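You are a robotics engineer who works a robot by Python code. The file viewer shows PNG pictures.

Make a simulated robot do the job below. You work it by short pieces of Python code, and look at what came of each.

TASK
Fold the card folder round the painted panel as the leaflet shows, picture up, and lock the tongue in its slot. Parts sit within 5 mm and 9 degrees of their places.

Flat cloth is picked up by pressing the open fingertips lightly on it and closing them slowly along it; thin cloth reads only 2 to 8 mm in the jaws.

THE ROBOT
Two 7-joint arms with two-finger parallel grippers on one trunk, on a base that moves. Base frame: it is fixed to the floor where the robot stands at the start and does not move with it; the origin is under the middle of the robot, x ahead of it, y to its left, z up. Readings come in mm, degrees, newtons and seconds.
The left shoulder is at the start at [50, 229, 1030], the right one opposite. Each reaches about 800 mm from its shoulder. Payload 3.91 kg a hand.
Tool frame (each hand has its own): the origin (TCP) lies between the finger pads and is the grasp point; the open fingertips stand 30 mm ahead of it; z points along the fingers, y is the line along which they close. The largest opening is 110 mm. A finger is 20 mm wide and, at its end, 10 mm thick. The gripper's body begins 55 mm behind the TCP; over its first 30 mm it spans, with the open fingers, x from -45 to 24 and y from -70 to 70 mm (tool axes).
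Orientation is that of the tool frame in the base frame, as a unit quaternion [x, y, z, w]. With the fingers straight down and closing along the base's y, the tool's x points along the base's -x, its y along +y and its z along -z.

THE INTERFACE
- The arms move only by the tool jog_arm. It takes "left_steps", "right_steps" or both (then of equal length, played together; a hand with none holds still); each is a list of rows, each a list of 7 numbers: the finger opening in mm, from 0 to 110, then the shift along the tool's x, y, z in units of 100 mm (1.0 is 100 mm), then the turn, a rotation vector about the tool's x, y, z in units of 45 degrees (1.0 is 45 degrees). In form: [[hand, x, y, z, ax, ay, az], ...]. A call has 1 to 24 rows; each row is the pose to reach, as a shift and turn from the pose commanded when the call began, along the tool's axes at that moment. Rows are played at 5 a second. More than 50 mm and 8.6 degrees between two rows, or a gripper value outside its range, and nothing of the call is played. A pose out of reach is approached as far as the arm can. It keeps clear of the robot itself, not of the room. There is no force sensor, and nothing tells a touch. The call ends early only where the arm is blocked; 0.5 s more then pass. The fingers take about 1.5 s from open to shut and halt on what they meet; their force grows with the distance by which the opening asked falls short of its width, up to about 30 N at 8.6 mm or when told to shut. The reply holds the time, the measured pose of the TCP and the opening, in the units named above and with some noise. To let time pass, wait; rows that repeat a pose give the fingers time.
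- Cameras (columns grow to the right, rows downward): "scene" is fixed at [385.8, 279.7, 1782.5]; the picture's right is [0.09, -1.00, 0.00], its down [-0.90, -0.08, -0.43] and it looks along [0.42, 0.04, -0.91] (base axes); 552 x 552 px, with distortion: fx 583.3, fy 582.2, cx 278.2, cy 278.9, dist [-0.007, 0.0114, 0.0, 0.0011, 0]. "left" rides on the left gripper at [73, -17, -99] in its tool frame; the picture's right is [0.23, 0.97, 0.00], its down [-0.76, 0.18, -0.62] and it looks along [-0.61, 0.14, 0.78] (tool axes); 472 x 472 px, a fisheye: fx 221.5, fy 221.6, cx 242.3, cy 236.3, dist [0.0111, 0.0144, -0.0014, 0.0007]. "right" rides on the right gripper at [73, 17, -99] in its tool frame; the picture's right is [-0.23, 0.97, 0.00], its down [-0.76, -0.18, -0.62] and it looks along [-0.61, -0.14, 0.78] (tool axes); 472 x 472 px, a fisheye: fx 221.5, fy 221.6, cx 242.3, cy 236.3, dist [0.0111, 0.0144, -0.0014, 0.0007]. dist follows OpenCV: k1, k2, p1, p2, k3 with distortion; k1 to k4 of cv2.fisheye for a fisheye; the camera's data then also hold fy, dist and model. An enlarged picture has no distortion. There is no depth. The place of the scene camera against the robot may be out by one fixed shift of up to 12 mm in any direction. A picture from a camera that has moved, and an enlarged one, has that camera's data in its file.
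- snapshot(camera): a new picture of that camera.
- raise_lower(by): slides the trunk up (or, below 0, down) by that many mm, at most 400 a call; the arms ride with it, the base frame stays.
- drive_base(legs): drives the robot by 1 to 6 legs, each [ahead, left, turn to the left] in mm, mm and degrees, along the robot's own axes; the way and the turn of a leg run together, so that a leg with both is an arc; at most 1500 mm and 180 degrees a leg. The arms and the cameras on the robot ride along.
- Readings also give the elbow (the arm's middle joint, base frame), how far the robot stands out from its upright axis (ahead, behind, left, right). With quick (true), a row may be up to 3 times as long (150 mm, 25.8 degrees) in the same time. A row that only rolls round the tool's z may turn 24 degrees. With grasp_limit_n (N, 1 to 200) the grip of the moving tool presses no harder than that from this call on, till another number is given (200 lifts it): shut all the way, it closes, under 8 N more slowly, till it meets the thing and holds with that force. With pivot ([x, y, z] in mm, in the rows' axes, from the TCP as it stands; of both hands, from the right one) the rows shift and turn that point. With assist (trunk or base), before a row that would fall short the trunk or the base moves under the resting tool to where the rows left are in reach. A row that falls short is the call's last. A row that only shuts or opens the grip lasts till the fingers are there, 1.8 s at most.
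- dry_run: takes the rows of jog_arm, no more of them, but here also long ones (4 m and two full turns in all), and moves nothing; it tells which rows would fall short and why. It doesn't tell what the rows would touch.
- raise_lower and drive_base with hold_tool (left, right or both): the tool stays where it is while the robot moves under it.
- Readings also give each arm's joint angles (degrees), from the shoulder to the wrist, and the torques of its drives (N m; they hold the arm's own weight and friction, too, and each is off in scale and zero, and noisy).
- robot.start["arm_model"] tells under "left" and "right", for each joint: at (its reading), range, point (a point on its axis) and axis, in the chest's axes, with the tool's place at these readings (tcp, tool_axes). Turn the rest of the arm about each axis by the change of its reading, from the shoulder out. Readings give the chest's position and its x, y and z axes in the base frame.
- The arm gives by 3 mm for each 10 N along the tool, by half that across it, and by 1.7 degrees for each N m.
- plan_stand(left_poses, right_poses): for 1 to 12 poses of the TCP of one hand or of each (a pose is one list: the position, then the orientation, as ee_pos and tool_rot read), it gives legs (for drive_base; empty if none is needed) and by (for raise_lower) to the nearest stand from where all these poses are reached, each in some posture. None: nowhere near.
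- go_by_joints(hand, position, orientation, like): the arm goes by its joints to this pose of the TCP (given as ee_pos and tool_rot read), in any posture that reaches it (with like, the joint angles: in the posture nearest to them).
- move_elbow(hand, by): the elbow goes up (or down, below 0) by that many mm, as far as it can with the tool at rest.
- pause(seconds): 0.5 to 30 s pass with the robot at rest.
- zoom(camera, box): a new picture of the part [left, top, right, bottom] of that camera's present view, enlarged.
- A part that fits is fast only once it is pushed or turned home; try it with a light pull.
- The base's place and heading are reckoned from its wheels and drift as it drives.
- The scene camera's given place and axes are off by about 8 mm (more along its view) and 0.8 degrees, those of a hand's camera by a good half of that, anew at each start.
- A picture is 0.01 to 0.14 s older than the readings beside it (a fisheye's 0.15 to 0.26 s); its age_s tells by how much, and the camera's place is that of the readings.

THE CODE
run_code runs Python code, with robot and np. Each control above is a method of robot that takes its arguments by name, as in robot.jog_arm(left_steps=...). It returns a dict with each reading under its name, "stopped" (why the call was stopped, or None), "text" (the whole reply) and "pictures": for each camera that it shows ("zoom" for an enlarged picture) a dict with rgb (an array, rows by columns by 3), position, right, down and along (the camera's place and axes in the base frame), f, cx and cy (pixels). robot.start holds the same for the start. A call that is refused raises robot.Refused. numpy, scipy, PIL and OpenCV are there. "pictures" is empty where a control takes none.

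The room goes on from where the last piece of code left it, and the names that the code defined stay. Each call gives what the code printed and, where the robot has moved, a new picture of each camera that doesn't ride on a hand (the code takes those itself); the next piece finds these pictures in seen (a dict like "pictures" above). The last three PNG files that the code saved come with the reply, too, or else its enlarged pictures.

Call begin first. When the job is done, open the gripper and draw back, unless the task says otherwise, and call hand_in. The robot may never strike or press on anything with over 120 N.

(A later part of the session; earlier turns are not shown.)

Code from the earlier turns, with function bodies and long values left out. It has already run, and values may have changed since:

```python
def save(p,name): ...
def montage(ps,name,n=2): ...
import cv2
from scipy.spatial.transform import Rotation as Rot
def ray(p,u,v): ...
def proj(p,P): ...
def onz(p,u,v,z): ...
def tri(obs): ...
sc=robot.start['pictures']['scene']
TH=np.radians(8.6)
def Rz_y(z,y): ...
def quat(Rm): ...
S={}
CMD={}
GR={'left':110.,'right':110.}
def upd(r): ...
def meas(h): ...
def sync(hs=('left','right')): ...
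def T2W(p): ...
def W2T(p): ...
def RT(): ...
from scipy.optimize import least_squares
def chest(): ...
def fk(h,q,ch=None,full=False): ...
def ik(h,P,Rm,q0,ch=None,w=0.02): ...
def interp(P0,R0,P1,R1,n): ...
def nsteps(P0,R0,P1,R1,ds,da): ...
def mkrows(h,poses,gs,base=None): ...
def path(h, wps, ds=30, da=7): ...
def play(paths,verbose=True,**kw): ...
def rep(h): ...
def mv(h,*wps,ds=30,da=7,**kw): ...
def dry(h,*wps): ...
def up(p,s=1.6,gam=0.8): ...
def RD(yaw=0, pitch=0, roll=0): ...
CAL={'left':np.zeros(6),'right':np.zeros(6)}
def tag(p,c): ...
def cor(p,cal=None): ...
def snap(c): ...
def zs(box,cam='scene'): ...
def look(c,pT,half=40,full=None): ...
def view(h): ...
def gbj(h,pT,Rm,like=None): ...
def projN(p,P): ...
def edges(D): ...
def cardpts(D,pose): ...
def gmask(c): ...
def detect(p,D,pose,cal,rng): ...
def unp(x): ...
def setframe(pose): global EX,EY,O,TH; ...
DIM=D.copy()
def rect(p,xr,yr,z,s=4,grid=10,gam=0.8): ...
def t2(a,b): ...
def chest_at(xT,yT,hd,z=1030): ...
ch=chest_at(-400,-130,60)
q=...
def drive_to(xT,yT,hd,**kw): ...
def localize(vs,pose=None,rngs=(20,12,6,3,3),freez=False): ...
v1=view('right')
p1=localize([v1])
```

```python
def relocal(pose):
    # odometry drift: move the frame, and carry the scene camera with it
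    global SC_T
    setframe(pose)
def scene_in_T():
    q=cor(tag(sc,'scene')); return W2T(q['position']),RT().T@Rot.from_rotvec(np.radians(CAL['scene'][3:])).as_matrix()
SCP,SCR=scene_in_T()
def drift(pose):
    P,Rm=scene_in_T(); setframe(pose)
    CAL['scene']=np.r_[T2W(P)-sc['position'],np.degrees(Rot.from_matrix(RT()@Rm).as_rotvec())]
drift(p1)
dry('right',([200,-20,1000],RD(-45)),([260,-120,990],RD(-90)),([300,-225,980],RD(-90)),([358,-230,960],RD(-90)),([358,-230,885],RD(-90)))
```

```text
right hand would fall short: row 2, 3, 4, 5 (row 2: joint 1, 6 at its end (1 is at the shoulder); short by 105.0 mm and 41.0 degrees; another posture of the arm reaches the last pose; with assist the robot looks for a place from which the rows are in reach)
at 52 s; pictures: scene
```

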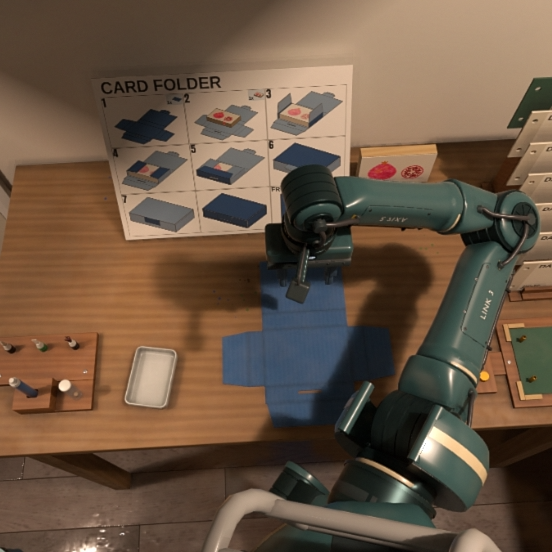

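```python
mv('right',([40,130,1030],RD(15)))
drive_to(-380,-30,40)
rep('right')
dry('right',([80,0,1010],RD(0)),([200,-40,1000],RD(-45)),([260,-140,990],RD(-90)),([300,-225,980],RD(-90)),([358,-230,960],RD(-90)),([358,-230,885],RD(-90)))
```

```text
right T [  39.2  132.7 1027.1] err [-0.8  2.7 -2.9] aerr 0.2 grip 55.7 q [ 136.   59. -111.  111.  -62.  100.  -89.] elbowT [ 102. -155. 1158.]
None
robotT [-378.6  -26.9 1035.9] 39.610433315203124
right T [  85.     4.7 1029. ] err [0. 0. 0.] aerr 0.0 grip 55.7 q [ 136.   59. -111.  111.  -62.  100.  -89.] elbowT [  65. -289. 1156.]
every row is in reach
at 56 s; pictures: scene
```

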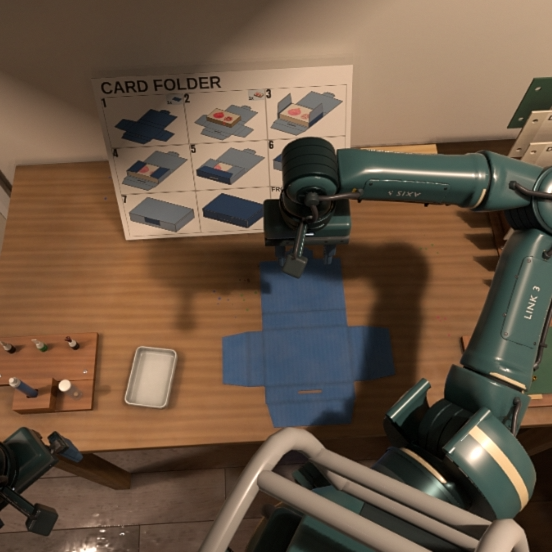

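```python
v1=view('right'); p1=localize([v1]); drift(p1)
mv('right',([200,-40,1000],RD(-45)))
mv('right',([250,-140,990],RD(-90)))
va=view('right')
mv('right',([290,-225,970],RD(-90)))
vb=view('right'); zb=look('right',[355,-195,870],70,vb)
montage([up(va),up(vb),up(zb)],'a.png',3)
```

```text
pose [0.79, 0.05, 0.02, 802.0] [163] med 0.20
right T [199.7 -39.4 998.3] err [-0.3  0.6 -1.7] aerr 0.2 grip 55.7 q [ 133.   64. -119.   94.  -71.   99.  -68.] elbowT [  67. -304. 1135.]
right T [ 249.4 -139.9  989.7] err [-0.6  0.1 -0.3] aerr 0.4 grip 55.7 q [ 139.   74. -124.   87.  -78.  104.  -40.] elbowT [  48. -350. 1103.]
right T [ 288.8 -225.8  969.8] err [-1.2 -0.8 -0.2] aerr 0.4 grip 55.7 q [ 138.   80. -123.   76.  -86.  106.  -56.] elbowT [  41. -370. 1077.]
at 63 s; pictures: scene
```

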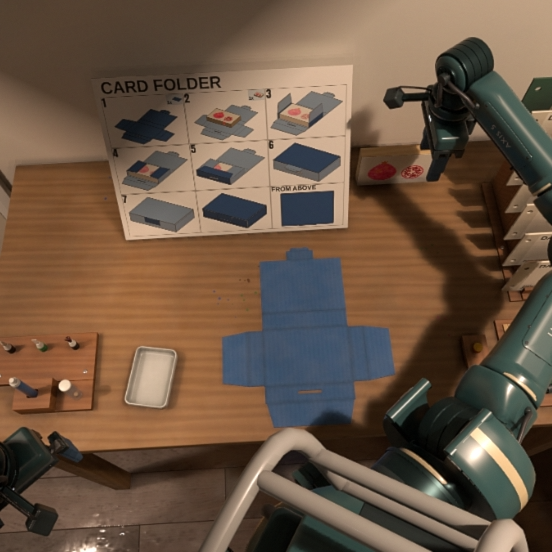

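```python
def boxedges(c,hs,Rm=np.eye(3)):
    V=np.array([[i,j,k] for i in(-1,1) for j in(-1,1) for k in(-1,1)])
    return [(c+Rm@(V[a]*hs),c+Rm@(V[b]*hs)) for a in range(8) for b in range(a+1,8) if np.abs(V[a]-V[b]).sum()==2]
def draw(p,E,s=1.6,gam=0.8,col=(0,255,0),im=None):
    im=up(p,s,gam).copy() if im is None else im; q=cor(p)
    for a,b in E:
        P=np.array([T2W(np.array(a)+(np.array(b)-np.array(a))*t) for t in np.linspace(0,1,25)])
        for u,v in projN(q,P):
            if abs(u)<5000 and abs(v)<5000: cv2.circle(im,(int(round((u+.5)*s-.5)),int(round((v+.5)*s-.5))),1,col,-1)
    return im
E=boxedges(np.array([355,-193.5,845]),np.array([10.5,70,45]))
montage([draw(va,E,2),draw(zb,E,2)],'a.png',2)
```

```text
at 63 s; pictures: a.png
```

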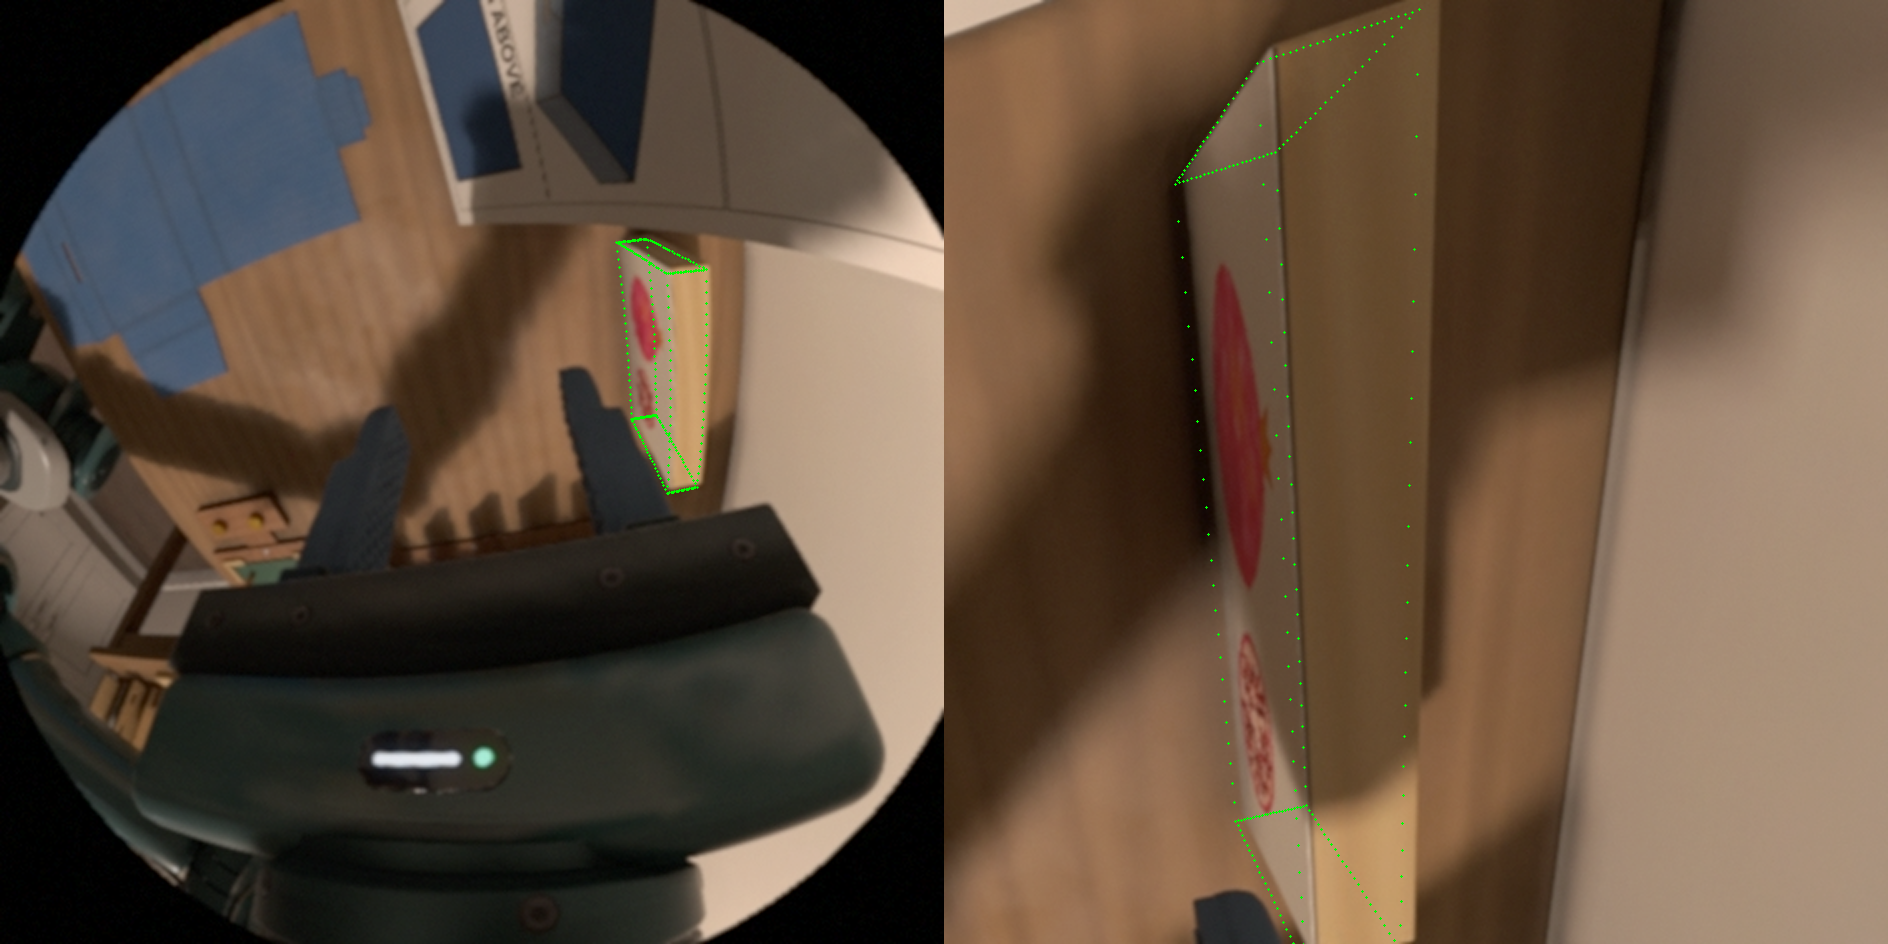

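```python
q=cor(zb)
for uv in [(1272,48),(1440,0),(1314,935),(1414,940)]: print(W2T(onz(q,(uv[0]-944)/2,uv[1]/2,890)))
for uv in [(1640,200),(1550,900)]: print('back edge',W2T(onz(q,(uv[0]-944)/2,uv[1]/2,800)))
def fix(h,n=2,tol=0.4,target=None,axes=(1,1,1)):
    # take out the standing error in free air
    P=CMD[h][0].copy() if target is None else T2W(target)
    for i in range(n):
        e=RT()@((RT().T@(P-meas(h)[0]))*np.array(axes))
        if np.linalg.norm(e)<tol: break
        Pn=CMD[h][0]+e
        play({h:[(Pn,CMD[h][1],GR[h])]},verbose=False)
    rep(h)
mv('right',([350,-232,945],RD(-90),50),ds=20)
vb=view('right')
E=boxedges(np.array([357.5,-191.5,845]),np.array([10.5,70,45]))
montage([draw(vb,E,1.8),up(zs([370,20,490,140]),1.5)],'a.png',2)
```

```text
[ 346.7 -122.7  890. ]
[ 368.3 -123.4  890. ]
[ 347.1 -256.1  890. ]
[ 368.7 -262.3  890. ]
back edge [ 440.9 -148.1  800. ]
back edge [ 441.1 -312.5  800. ]
right T [ 350.5 -231.6  943.7] err [ 0.5  0.4 -1.3] aerr 0.4 grip 50.4 q [ 126.   70. -124.   55.  -81.   97.  -68.] elbowT [  68. -325. 1095.]
at 64 s; pictures: scene, a.png
```

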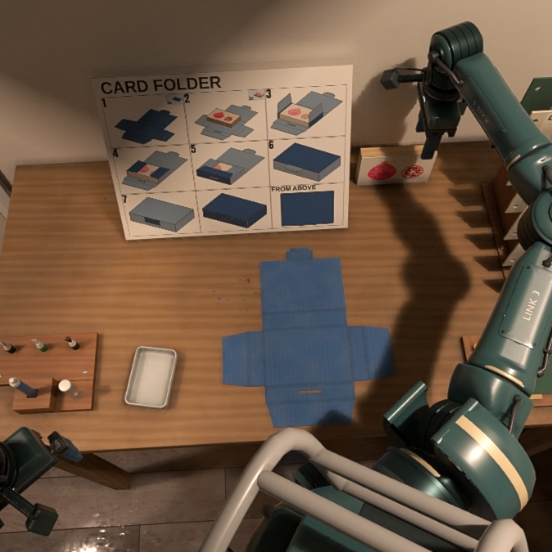

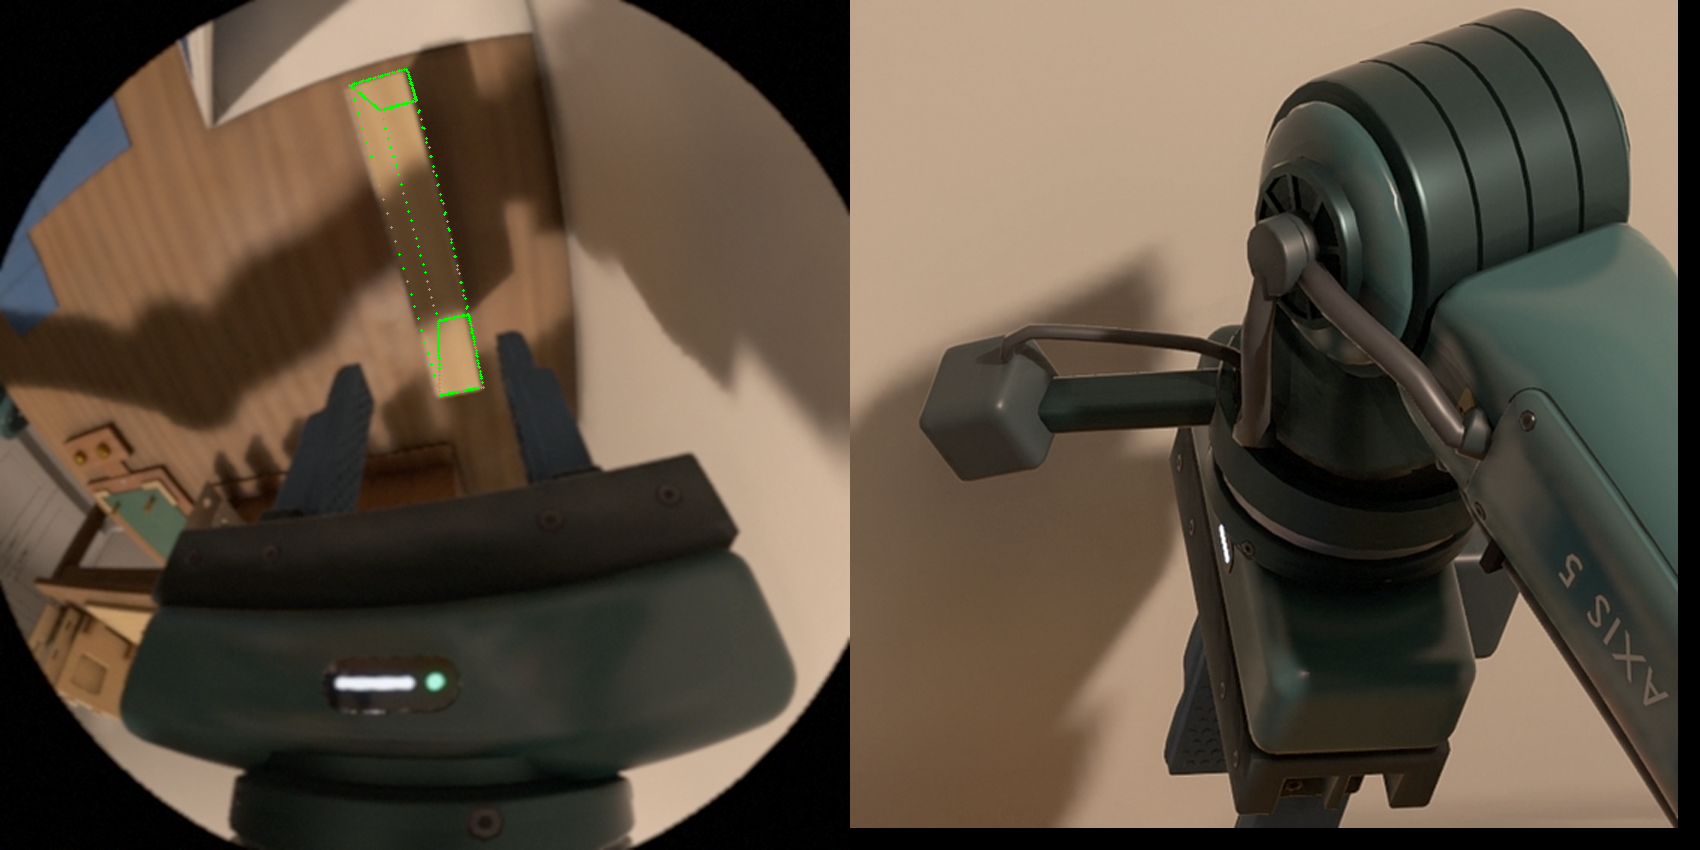

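```python
def grip(h,g,n=3,**kw):
    return play({h:[(CMD[h][0],CMD[h][1],g)]*n},**kw)
mv('right',([357.3,-234,930],None),([357.3,-234,886],None),ds=15)
fix('right',target=[357.3,-234,886])
grip('right',0)
vb=view('right'); GA=meas('right')
mv('right',([355,-234,925],None),ds=10)
vc=view('right')
montage([draw(vb,E,1.8),up(vc,1.8)],'a.png',2)
```

```text
right T [ 358.5 -234.5  886.7] err [ 1.2 -0.5  0.7] aerr 0.3 grip 50.4 q [ 118.   71. -124.   56.  -79.   89.  -68.] elbowT [  73. -324. 1080.]
right T [ 355.8 -234.1  884.8] err [-1.1 -0.2 -0.6] aerr 0.4 grip 50.4 q [ 118.   71. -124.   56.  -79.   89.  -68.] elbowT [  70. -325. 1079.]
right T [ 355.8 -233.9  884.9] err [-1.1  0.  -0.5] aerr 0.4 grip 21.5 q [ 118.   71. -124.   56.  -79.   89.  -68.] elbowT [  70. -325. 1079.]
right T [ 355.8 -235.4  924.2] err [ 0.8 -1.4 -0.8] aerr 0.3 grip 21.5 q [ 122.   71. -122.   55.  -81.   94.  -68.] elbowT [  71. -327. 1088.]
at 70 s; pictures: scene, a.png
```

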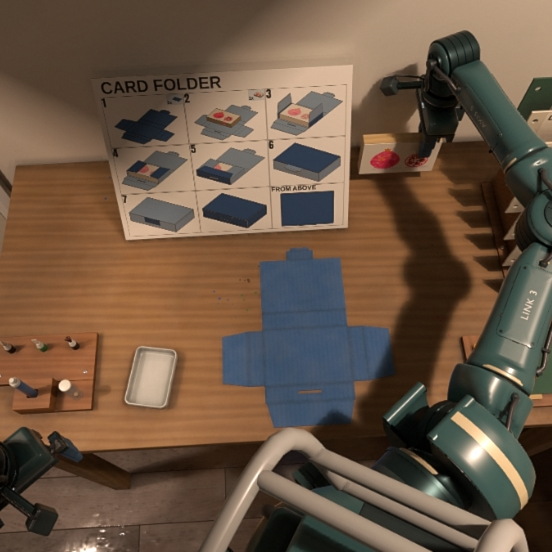

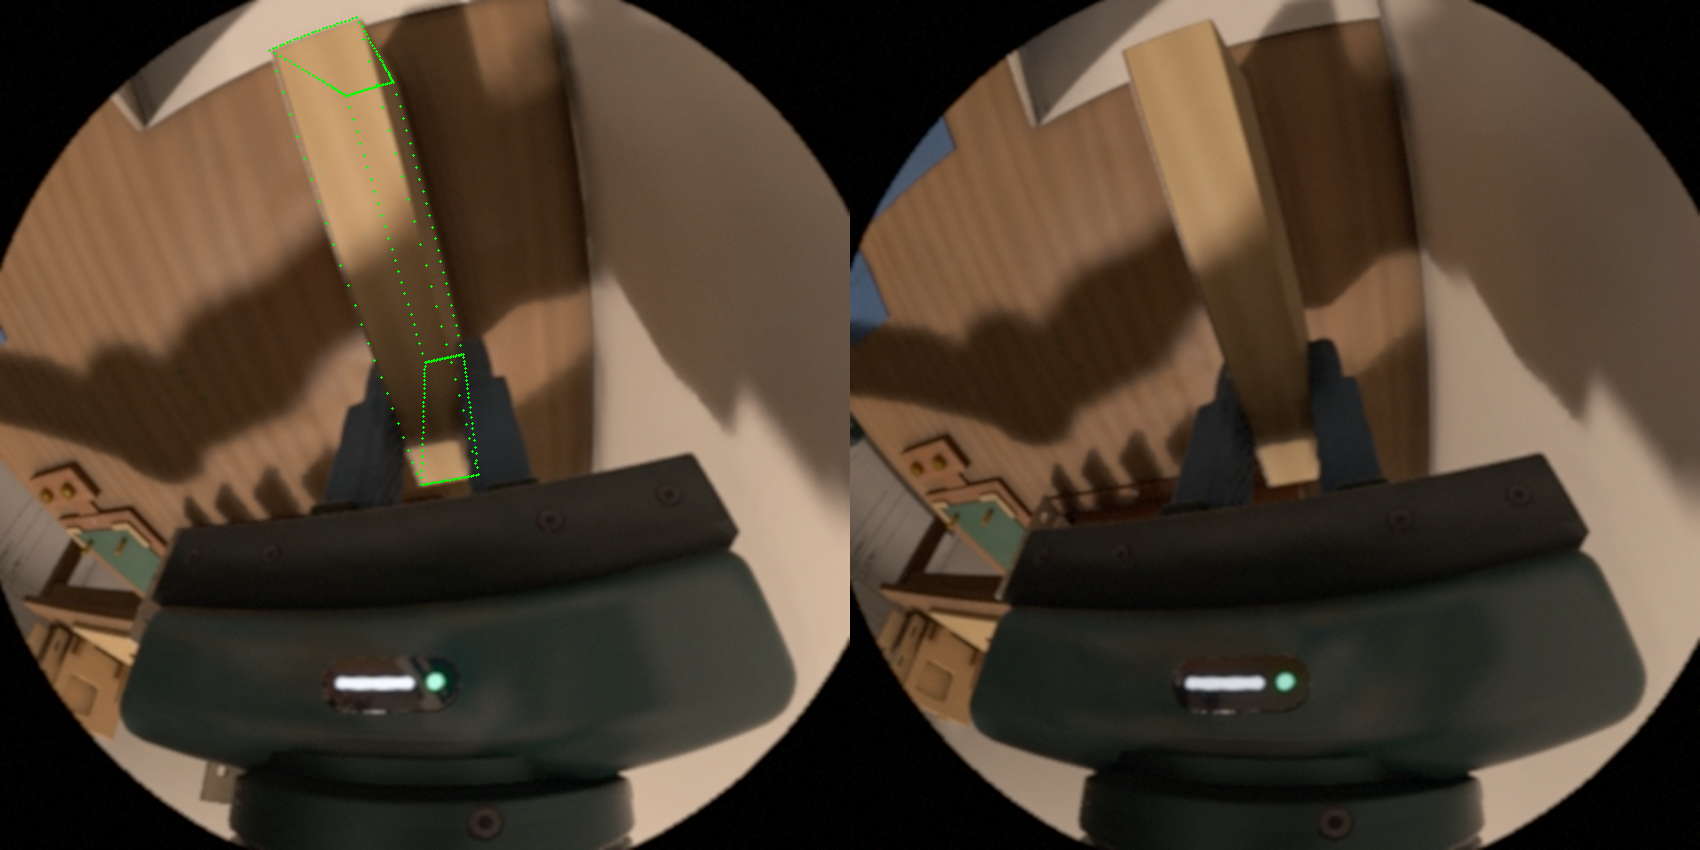

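```python
PAN_R=np.column_stack([[0,1,0],[0,0,1],[-1,0,0]]).astype(float) # u,v,n columns in T (n as stated)
Pc=T2W([356.3,-192.5,845]); PA=(GA[1].T@(Pc-GA[0]),GA[1].T@RT()@PAN_R); print(PA)
wps=[([290,-225,975],None),([190,-150,1000],None),([100,0,1020],None),([50,200,1030],RD(-70))]
dry('right',*wps)
```

```text
(array([41.2,  0.2, 40.1]), array([[ 1.,  0., -0.],
       [-0.,  0., -1.],
       [ 0., -1., -0.]]))
every row is in reach
at 70 s; pictures: scene
```

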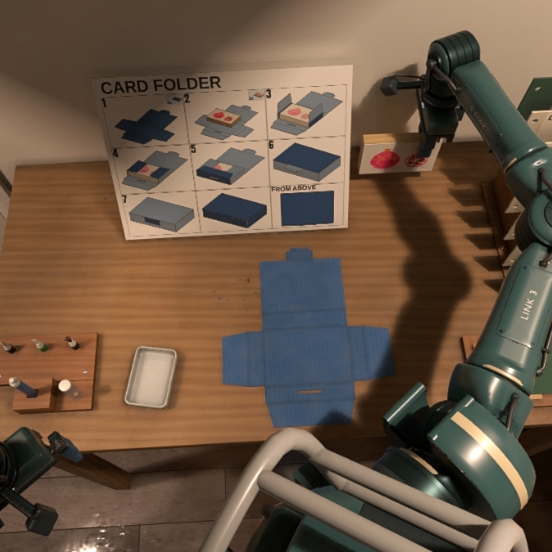

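```python
mv('right',*wps[:2],ds=25)
mv('right',*wps[2:],ds=30)
drive_to(-430,0,0)
rep('right'); rep('left')
```

```text
right T [ 187.5 -147.9  998.3] err [-2.5  2.1 -1.7] aerr 0.3 grip 21.5 q [ 142.   82. -118.  102.  -78.  112.  -30.] elbowT [  32. -376. 1076.]
right T [  50.9  199.2 1031.9] err [ 0.9 -0.8  1.9] aerr 0.3 grip 21.5 q [ 124.   24. -106.   84.  -59.   92.  -15.] elbowT [  60. -101. 1197.]
None
robotT [-426.2   -1.2 1036.7] 1.0909032902049356
right T [  48.3  -94.4 1031.8] err [0. 0. 0.] aerr 0.0 grip 21.5 q [ 124.   24. -106.   84.  -59.   92.  -15.] elbowT [-129. -333. 1199.]
left T [-48.  205.1 997.4] err [0. 0. 0.] aerr 0.0 grip 110.4 q [ 115.   51.  -91.  114.  -68.  101. -115.] elbowT [-192.  462. 1124.]
at 80 s; pictures: scene
```

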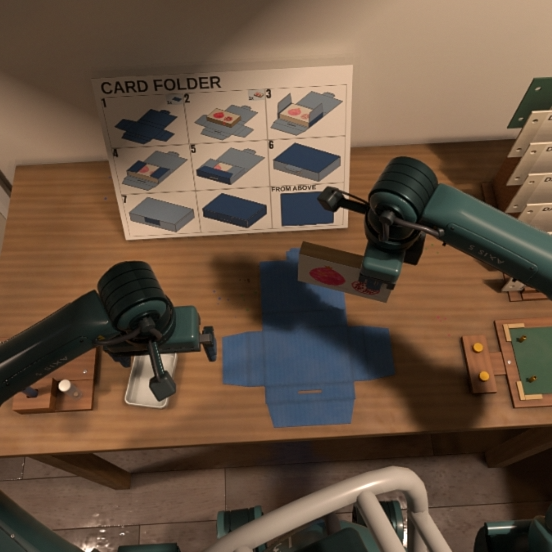

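```python
def Rx(a): return Rot.from_euler('x',a,degrees=True).as_matrix()
def Ry(a): return Rot.from_euler('y',a,degrees=True).as_matrix()
def Rz(a): return Rot.from_euler('z',a,degrees=True).as_matrix()
v1=view('left'); p1=localize([v1]); drift(p1)
RA=Rx(45)@RD(180); PC=np.array([10,0,940.]); pA=PC-RA@PA[0]; print(pA,RA@PA[1])
RB=Rx(-45)@RD(0); nP=(RA@PA[1])[:,2]
dry('right',([0,-70,1020],RD(-170)),(pA,RA))
dry('left',(PC+nP*130,RB),(PC+nP*25,RB),([0,0,900],RD(90)),([0,0,838],RD(90)))
```

```text
pose [-0.76, 2.35, 0.03, 802.0] [126] med 0.05
[-31.2 -28.2 968.5] [[ 1.   0.  -0. ]
 [ 0.  -0.7  0.7]
 [-0.   0.7  0.7]]
every row is in reach
every row is in reach
at 80 s; pictures: scene
```

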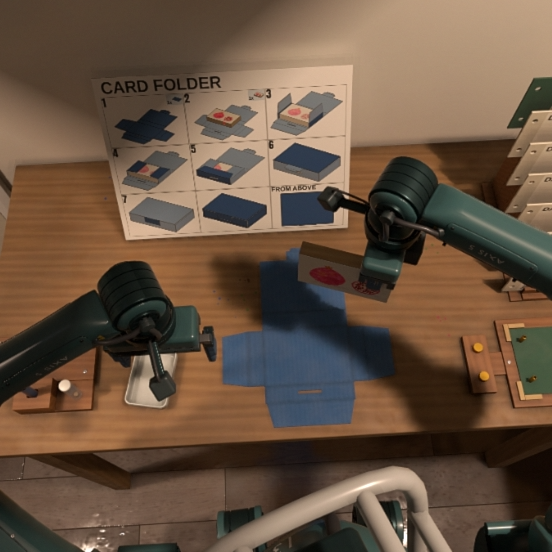

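```python
mv('right',([0,-70,1020],RD(-170)),(pA,RA))
mv('left',(PC+nP*120,RB,110))
def panel_from(h,rel):
    P,Rm=meas(h); return W2T(P+Rm@rel[0]),RT().T@Rm@rel[1]
v1=view('left'); c,Rp=panel_from('right',PA); print(c,Rp)
E=boxedges(c,np.array([70,45,11]),Rp)
zz=zs([220,220,400,400])
montage([draw(v1,E,1.8),draw(zz,E,1.6)],'a.png',2)
```

```text
right T [-30.6 -29.2 967.1] err [ 0.6 -1.  -1.4] aerr 0.4 grip 21.5 q [ 118.   44. -110.  116.  -48.   42.   56.] elbowT [-162. -433. 1139.]
left T [   9.9   84.2 1024.4] err [ 0.4 -0.4 -0.7] aerr 0.2 grip 110.4 q [  98.   49.  -79.  104.  -55.   68. -125.] elbowT [-163.  450. 1078.]
[ 10.8  -1.5 938. ] [[ 1.   0.   0. ]
 [ 0.  -0.7  0.7]
 [-0.   0.7  0.7]]
at 86 s; pictures: scene, a.png
```

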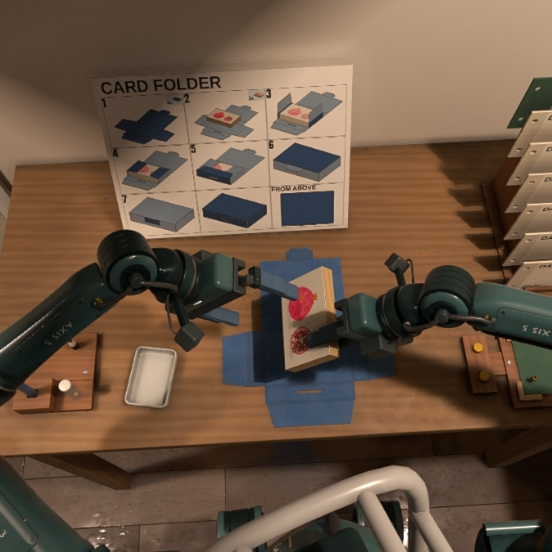

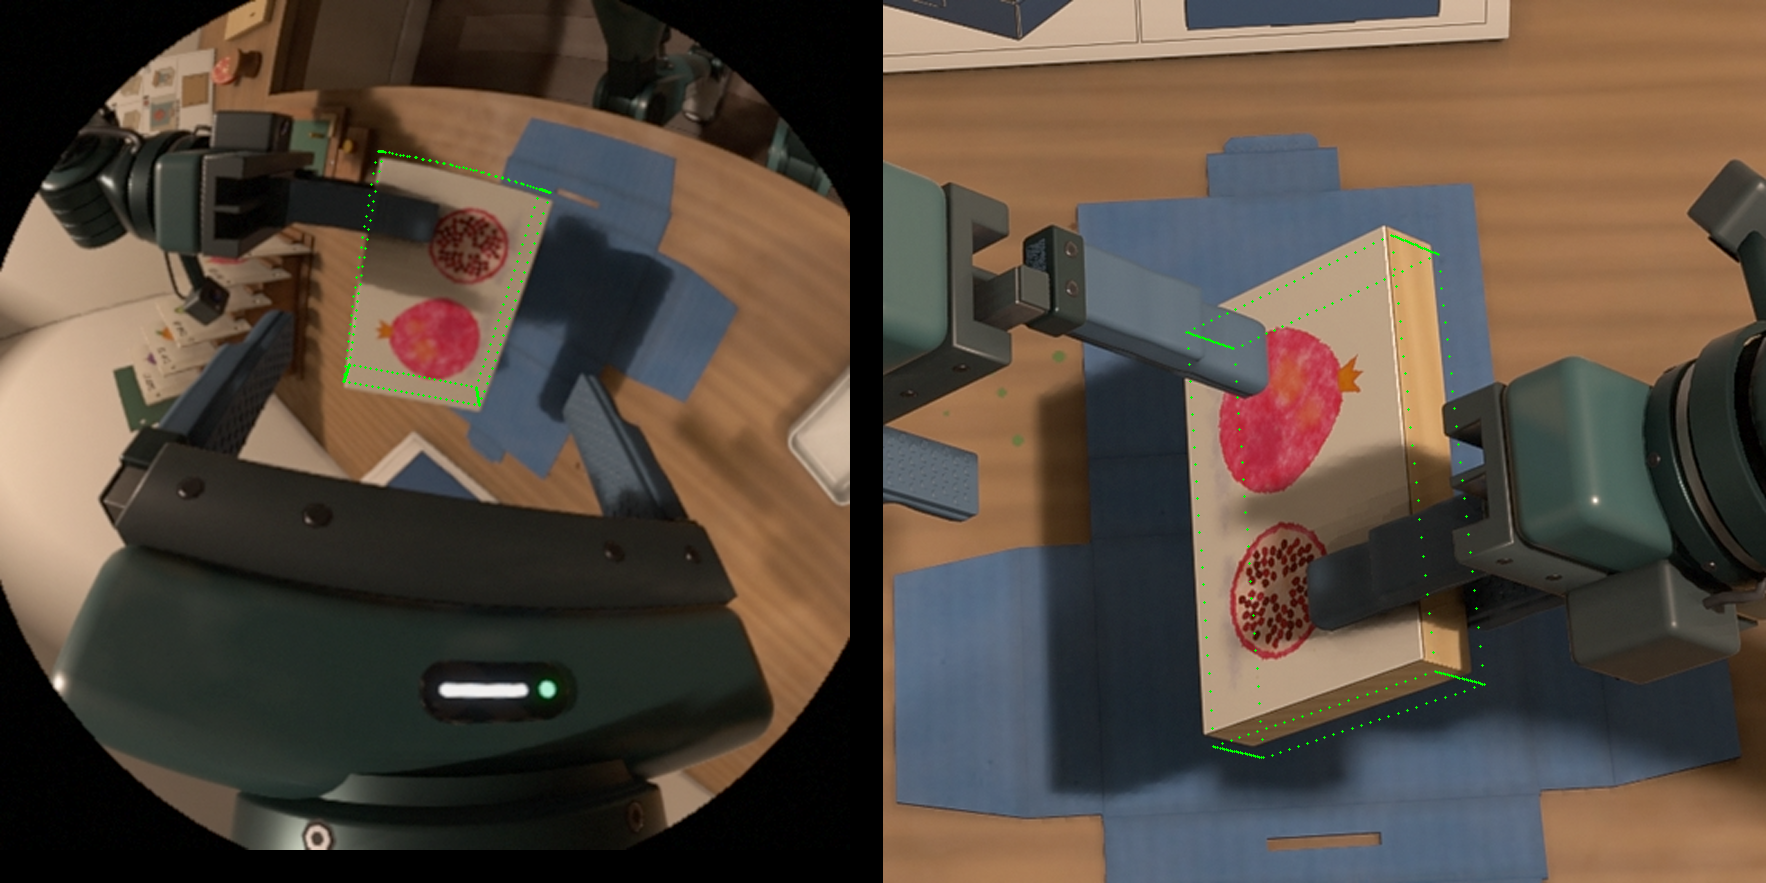

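```python
zl=zs([170,70,330,240],'left')
montage([up(zl,2)],'a.png',1)
```

```text
at 86 s; pictures: a.png
```

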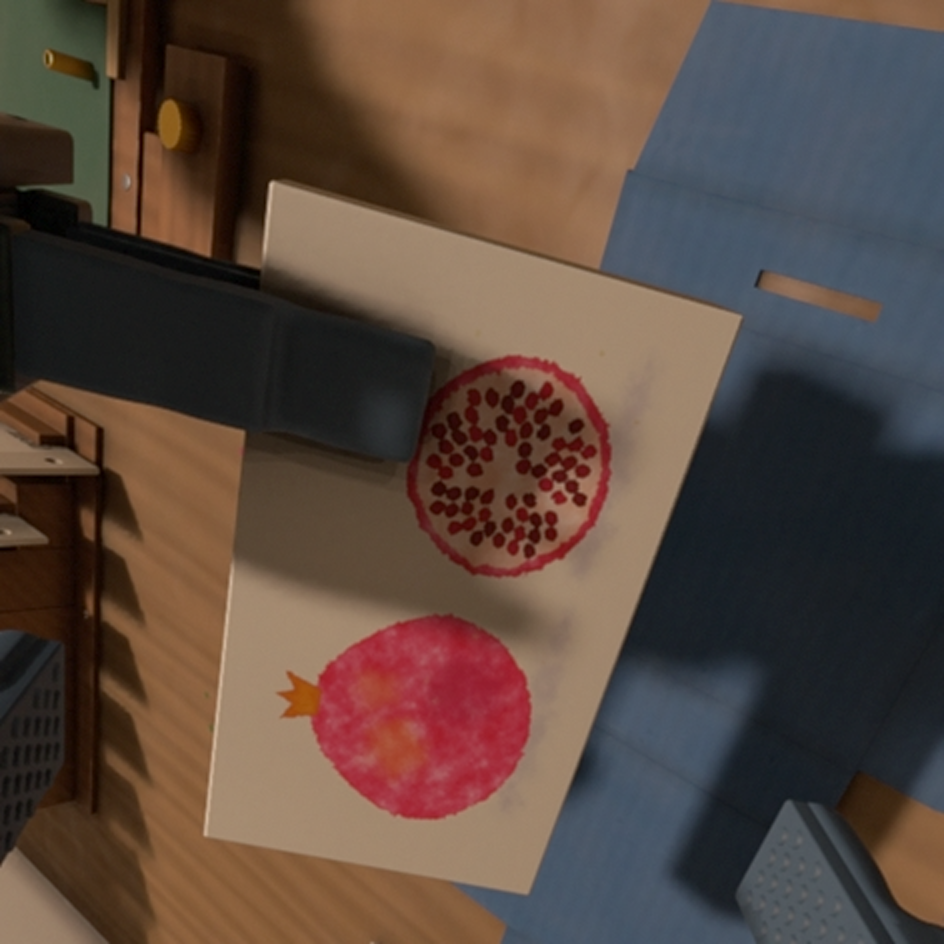

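```python
def fitpanel(obs,c,Rp,w=0.02):
    # obs: (pic,(su,sv,sn),u,v)
    def f(y):
        Rn=Rot.from_rotvec(y[3:]/100).as_matrix()@Rp; r=[]
        for p,s,u,v in obs: r+=list(projN(cor(p),T2W(c+y[:3]+Rn@(np.array(s)*[70,45,11])))[0]-[u,v])
        return np.r_[r,w*y]
    s=least_squares(f,np.zeros(6)); print('res',s.fun[:-6],'d',s.x[:3],np.degrees(s.x[3:]/100))
    return c+s.x[:3],Rot.from_rotvec(s.x[3:]/100).as_matrix()@Rp
def px(u,v,s): return ((u+.5)/s-.5,(v+.5)/s-.5)
c2,Rp2=fitpanel([(zl,(-1,1,1),*px(270,182,2)),(zl,(-1,-1,1),*px(741,317,2)),(zl,(1,-1,1),*px(529,893,2)),(zl,(1,1,1),*px(204,835,2))],c,Rp)
print(c2,Rp2.round(3).tolist())
```

```text
res [ 0.   0.1  0.1 -0.2 -0.3  0.   0.1  0. ] d [ 4.1  2.2 -1. ] [-0.3 -0.1 -0.3]
[ 14.9   0.7 936.9] [[1.0, 0.001, 0.003], [-0.001, -0.703, 0.711], [-0.003, 0.711, 0.703]]
at 86 s; pictures: none, as the robot has not moved
```

```python
u_,v_,n_=Rp2.T; RB=np.column_stack([-u_,np.cross(-n_,-u_),-n_])
pB=c2+n_*25+u_*2
mv('left',(pB+n_*40,RB),(pB,RB),ds=15)
v1=view('left'); zz=zs([240,250,380,390])
montage([up(v1,1.8),up(zz,1.6)],'a.png',2)
```

```text
left T [ 14.5  18.6 955.7] err [-2.5  0.1  1.2] aerr 0.3 grip 110.4 q [  93.   40.  -85.  105.  -64.   56. -121.] elbowT [-132.  413. 1056.]
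at 88 s; pictures: scene, a.png
```

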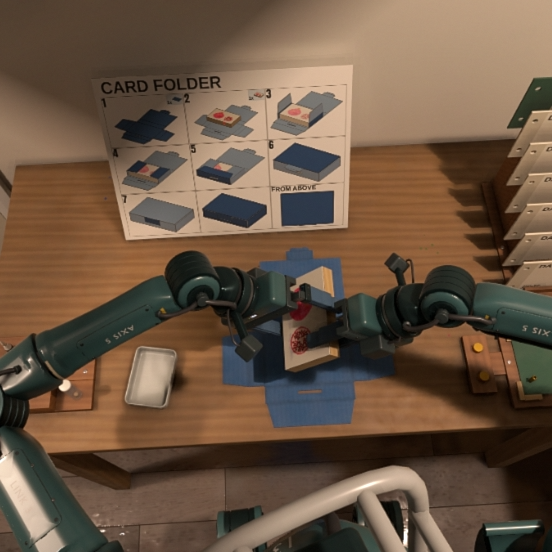

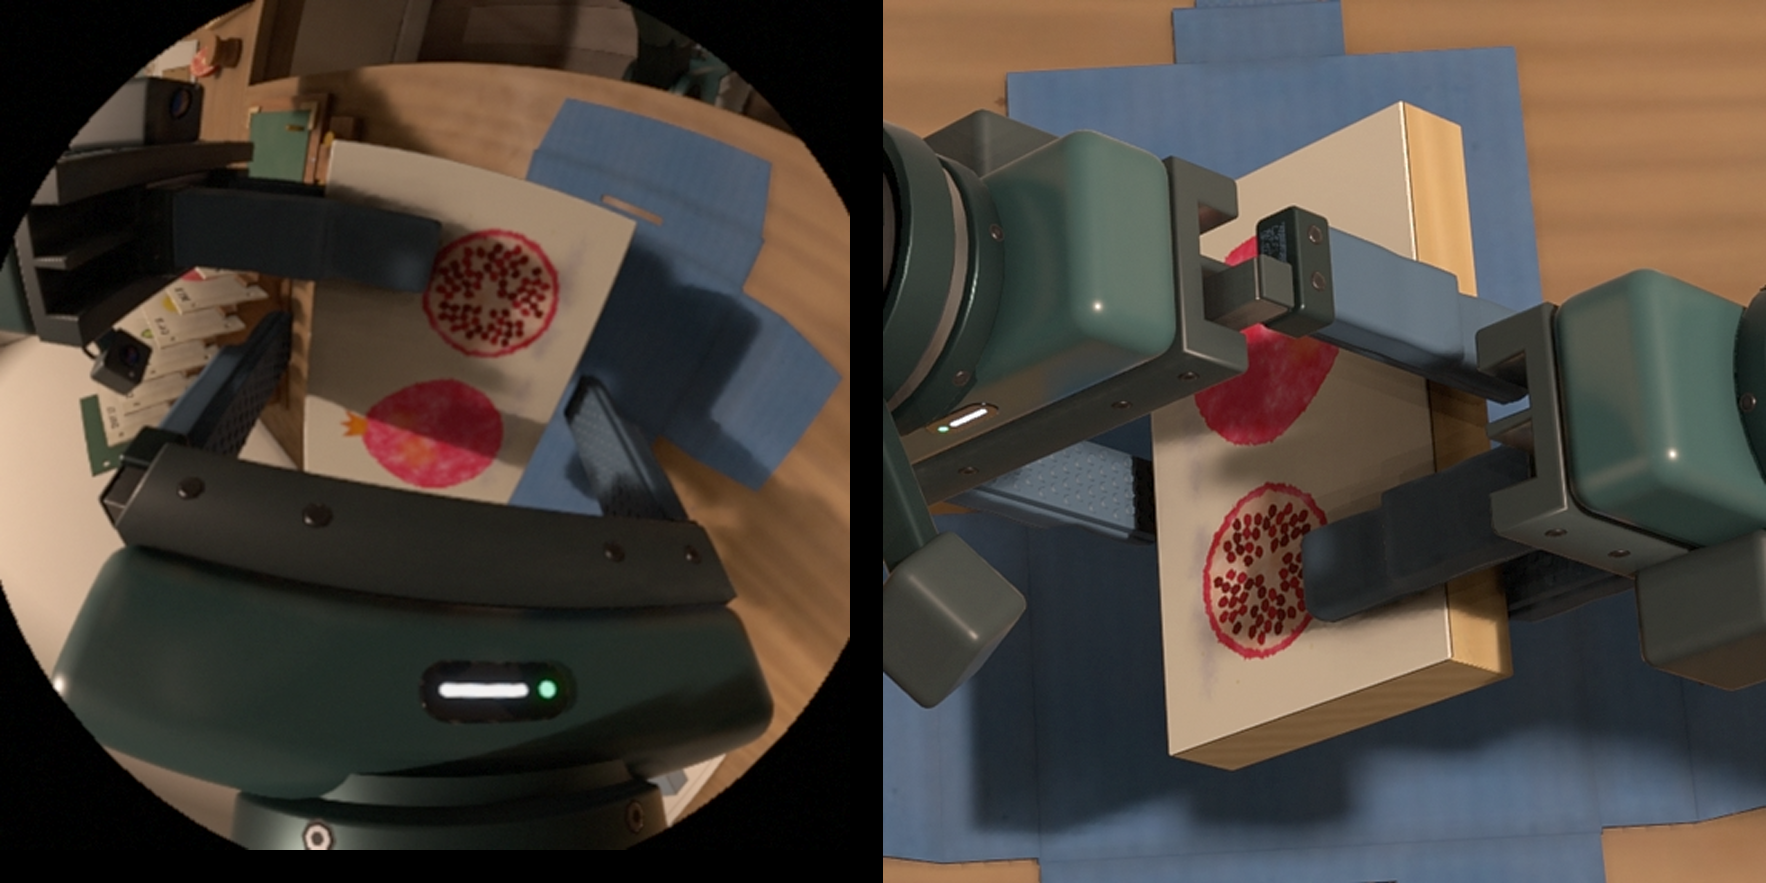

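```python
grip('left',0)
if 86<S['left_gripper_width']<93:
    grip('right',42)
    mv('right',(pA-RA[:,2]*70,None),ds=15)
    mv('right',([-50,-190,1020],None))
v1=view('left'); zl=zs([140,50,380,290],'left')
montage([up(v1,1.8),up(zl,2)],'a.png',2)
```

```text
left T [ 14.   19.2 955.4] err [-2.9  0.7  0.9] aerr 0.3 grip 89.5 q [  93.   40.  -85.  105.  -64.   56. -121.] elbowT [-132.  413. 1056.]
right T [-30.5 -29.3 966.7] err [ 0.6 -1.1 -1.8] aerr 0.4 grip 42.6 q [ 118.   44. -110.  116.  -49.   41.   56.] elbowT [-160. -430. 1144.]
right T [ -30.   -73.8 1016.1] err [ 1.2  3.9 -1.9] aerr 0.4 grip 42.6 q [ 121.   52. -106.  115.  -44.   52.   52.] elbowT [-194. -461. 1142.]
right T [ -49.7 -187.9 1020.5] err [0.3 2.1 0.5] aerr 0.3 grip 42.6 q [ 122.   72. -104.  116.  -42.   68.   42.] elbowT [-270. -518. 1095.]
at 94 s; pictures: scene, a.png
```

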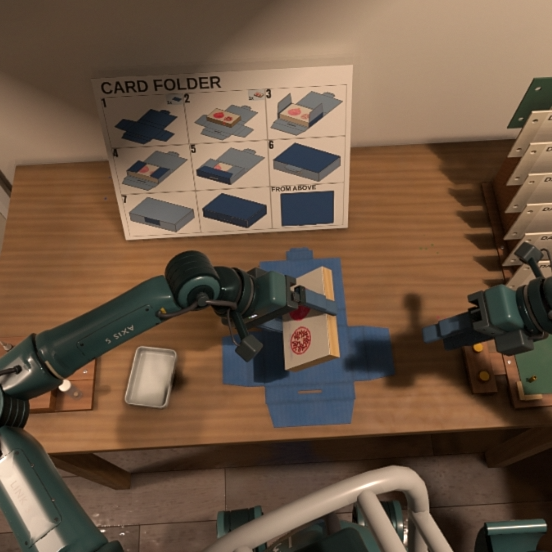

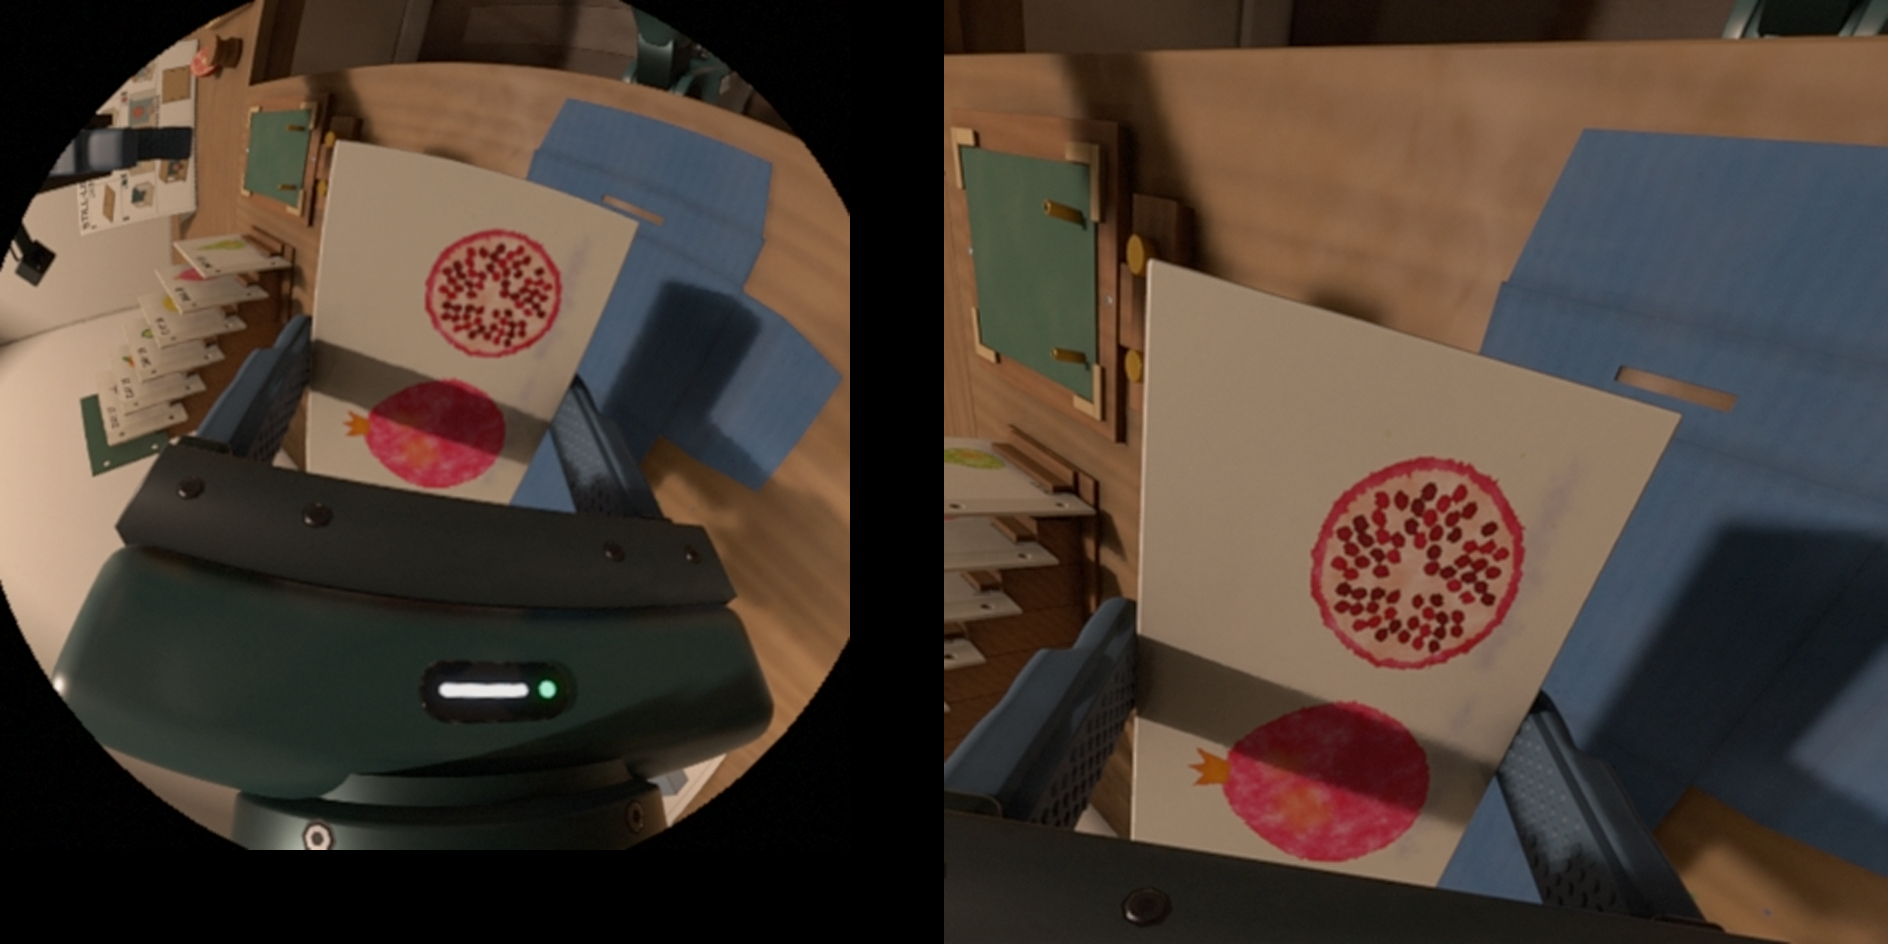

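```python
c3,Rp3=fitpanel([(zl,(-1,1,1),*px(1150-944,259,2)),(zl,(-1,-1,1),*px(1680-944,414,2))],c2,Rp2,w=0.3)
P,Rm=meas('left'); PB=(Rm.T@(T2W(c3)-P),Rm.T@RT()@Rp3); print(PB[0],PB[1].round(3).tolist())
Rgoal=np.column_stack([[0,1,0],[1,0,0],[0,0,1.]])
RBp=Rgoal@PB[1].T; print(RBp.round(3).tolist())
def pl_for(c): return np.array(c,float)-RBp@PB[0]
mv('left',([0,0,930],RD(20)),(pl_for([1.5,0,830]),RBp))
v1=view('left'); p1=localize([v1],rngs=(8,4,3)); zz=zs([240,280,380,420])
c,Rp=panel_from('left',PB); print(c)
E=boxedges(c,np.array([70,45,11]),Rp)
montage([draw(v1,E,1.8),draw(zz,E,1.6)],'a.png',2)
```

```text
res [ 0.  0.  0. -0.] d [-0.1 -0.1  0.3] [ 0.  -0.  -0.1]
[-0.8 -0.4 25.8] [[-1.0, -0.003, -0.001], [0.003, -1.0, -0.001], [0.001, 0.001, -1.0]]
[[-0.003, -1.0, 0.001], [-1.0, 0.003, 0.001], [-0.001, -0.001, -1.0]]
left T [  1.4  -1.  857.2] err [ 0.3 -0.2  1.4] aerr 0.4 grip 89.5 q [ 112.   11. -114.   95.  -69.   70.  -15.] elbowT [ -91.  269. 1142.]
pose [-0.23, 2.82, 0.03, 802.0] [78] med 0.36
[  1.9  -0.2 831. ]
at 98 s; pictures: scene, a.png
```

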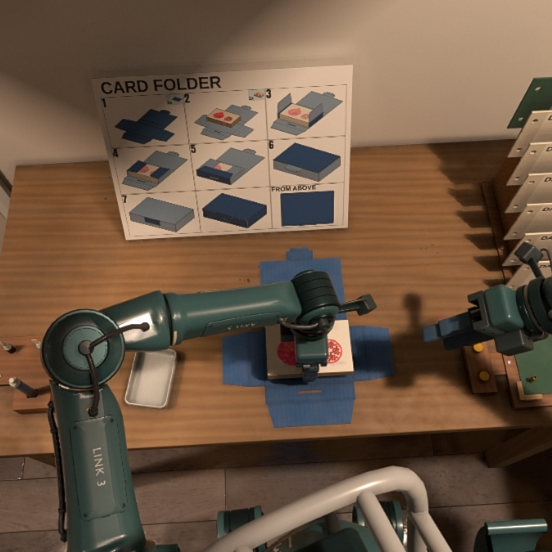

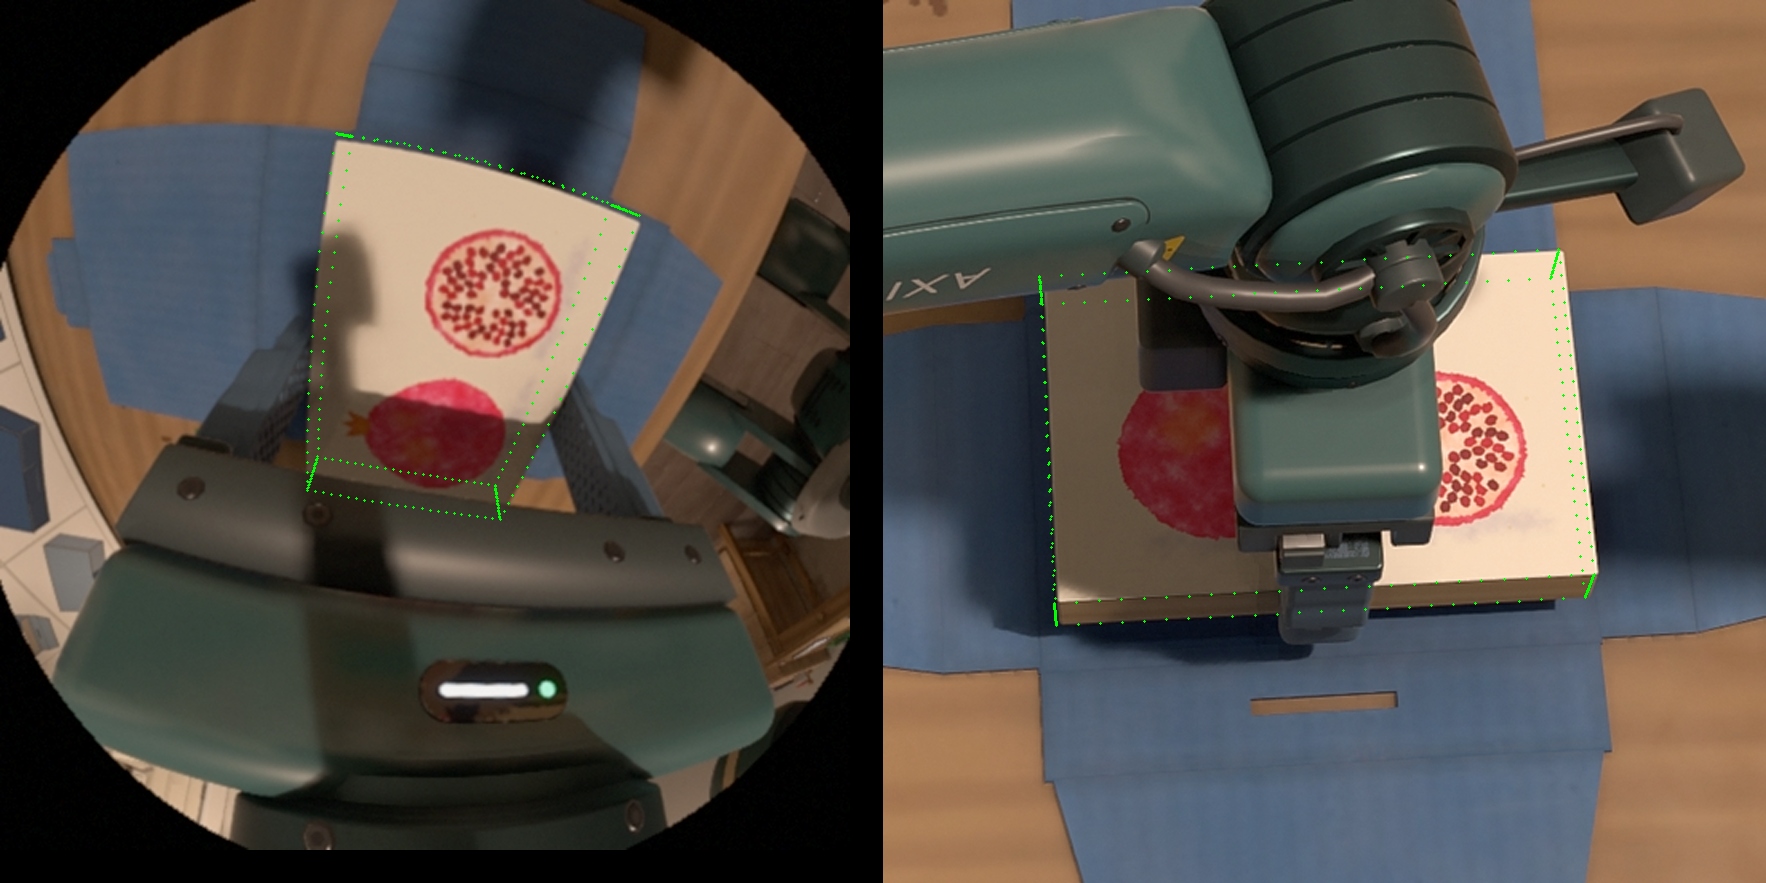

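```python
mv('left',(pl_for([1.5,0.8,815.5]),RBp),ds=5)
upd(robot.pause(seconds=0.5))
zz=zs([255,305,365,415]); c,Rp=panel_from('left',PB); print(c)
montage([rect(zz,(-70,70),(-95,95),802,5,10),rect(zz,(-70,70),(-95,95),c[2]+11,5,10)],'a.png',1)
```

```text
left T [  0.4   1.1 842.5] err [-0.6  1.2  1.2] aerr 0.3 grip 89.5 q [ 110.   10. -115.   95.  -71.   69.  -14.] elbowT [ -89.  268. 1135.]
[  1.    1.9 816.9]
at 100 s; pictures: scene, a.png
```

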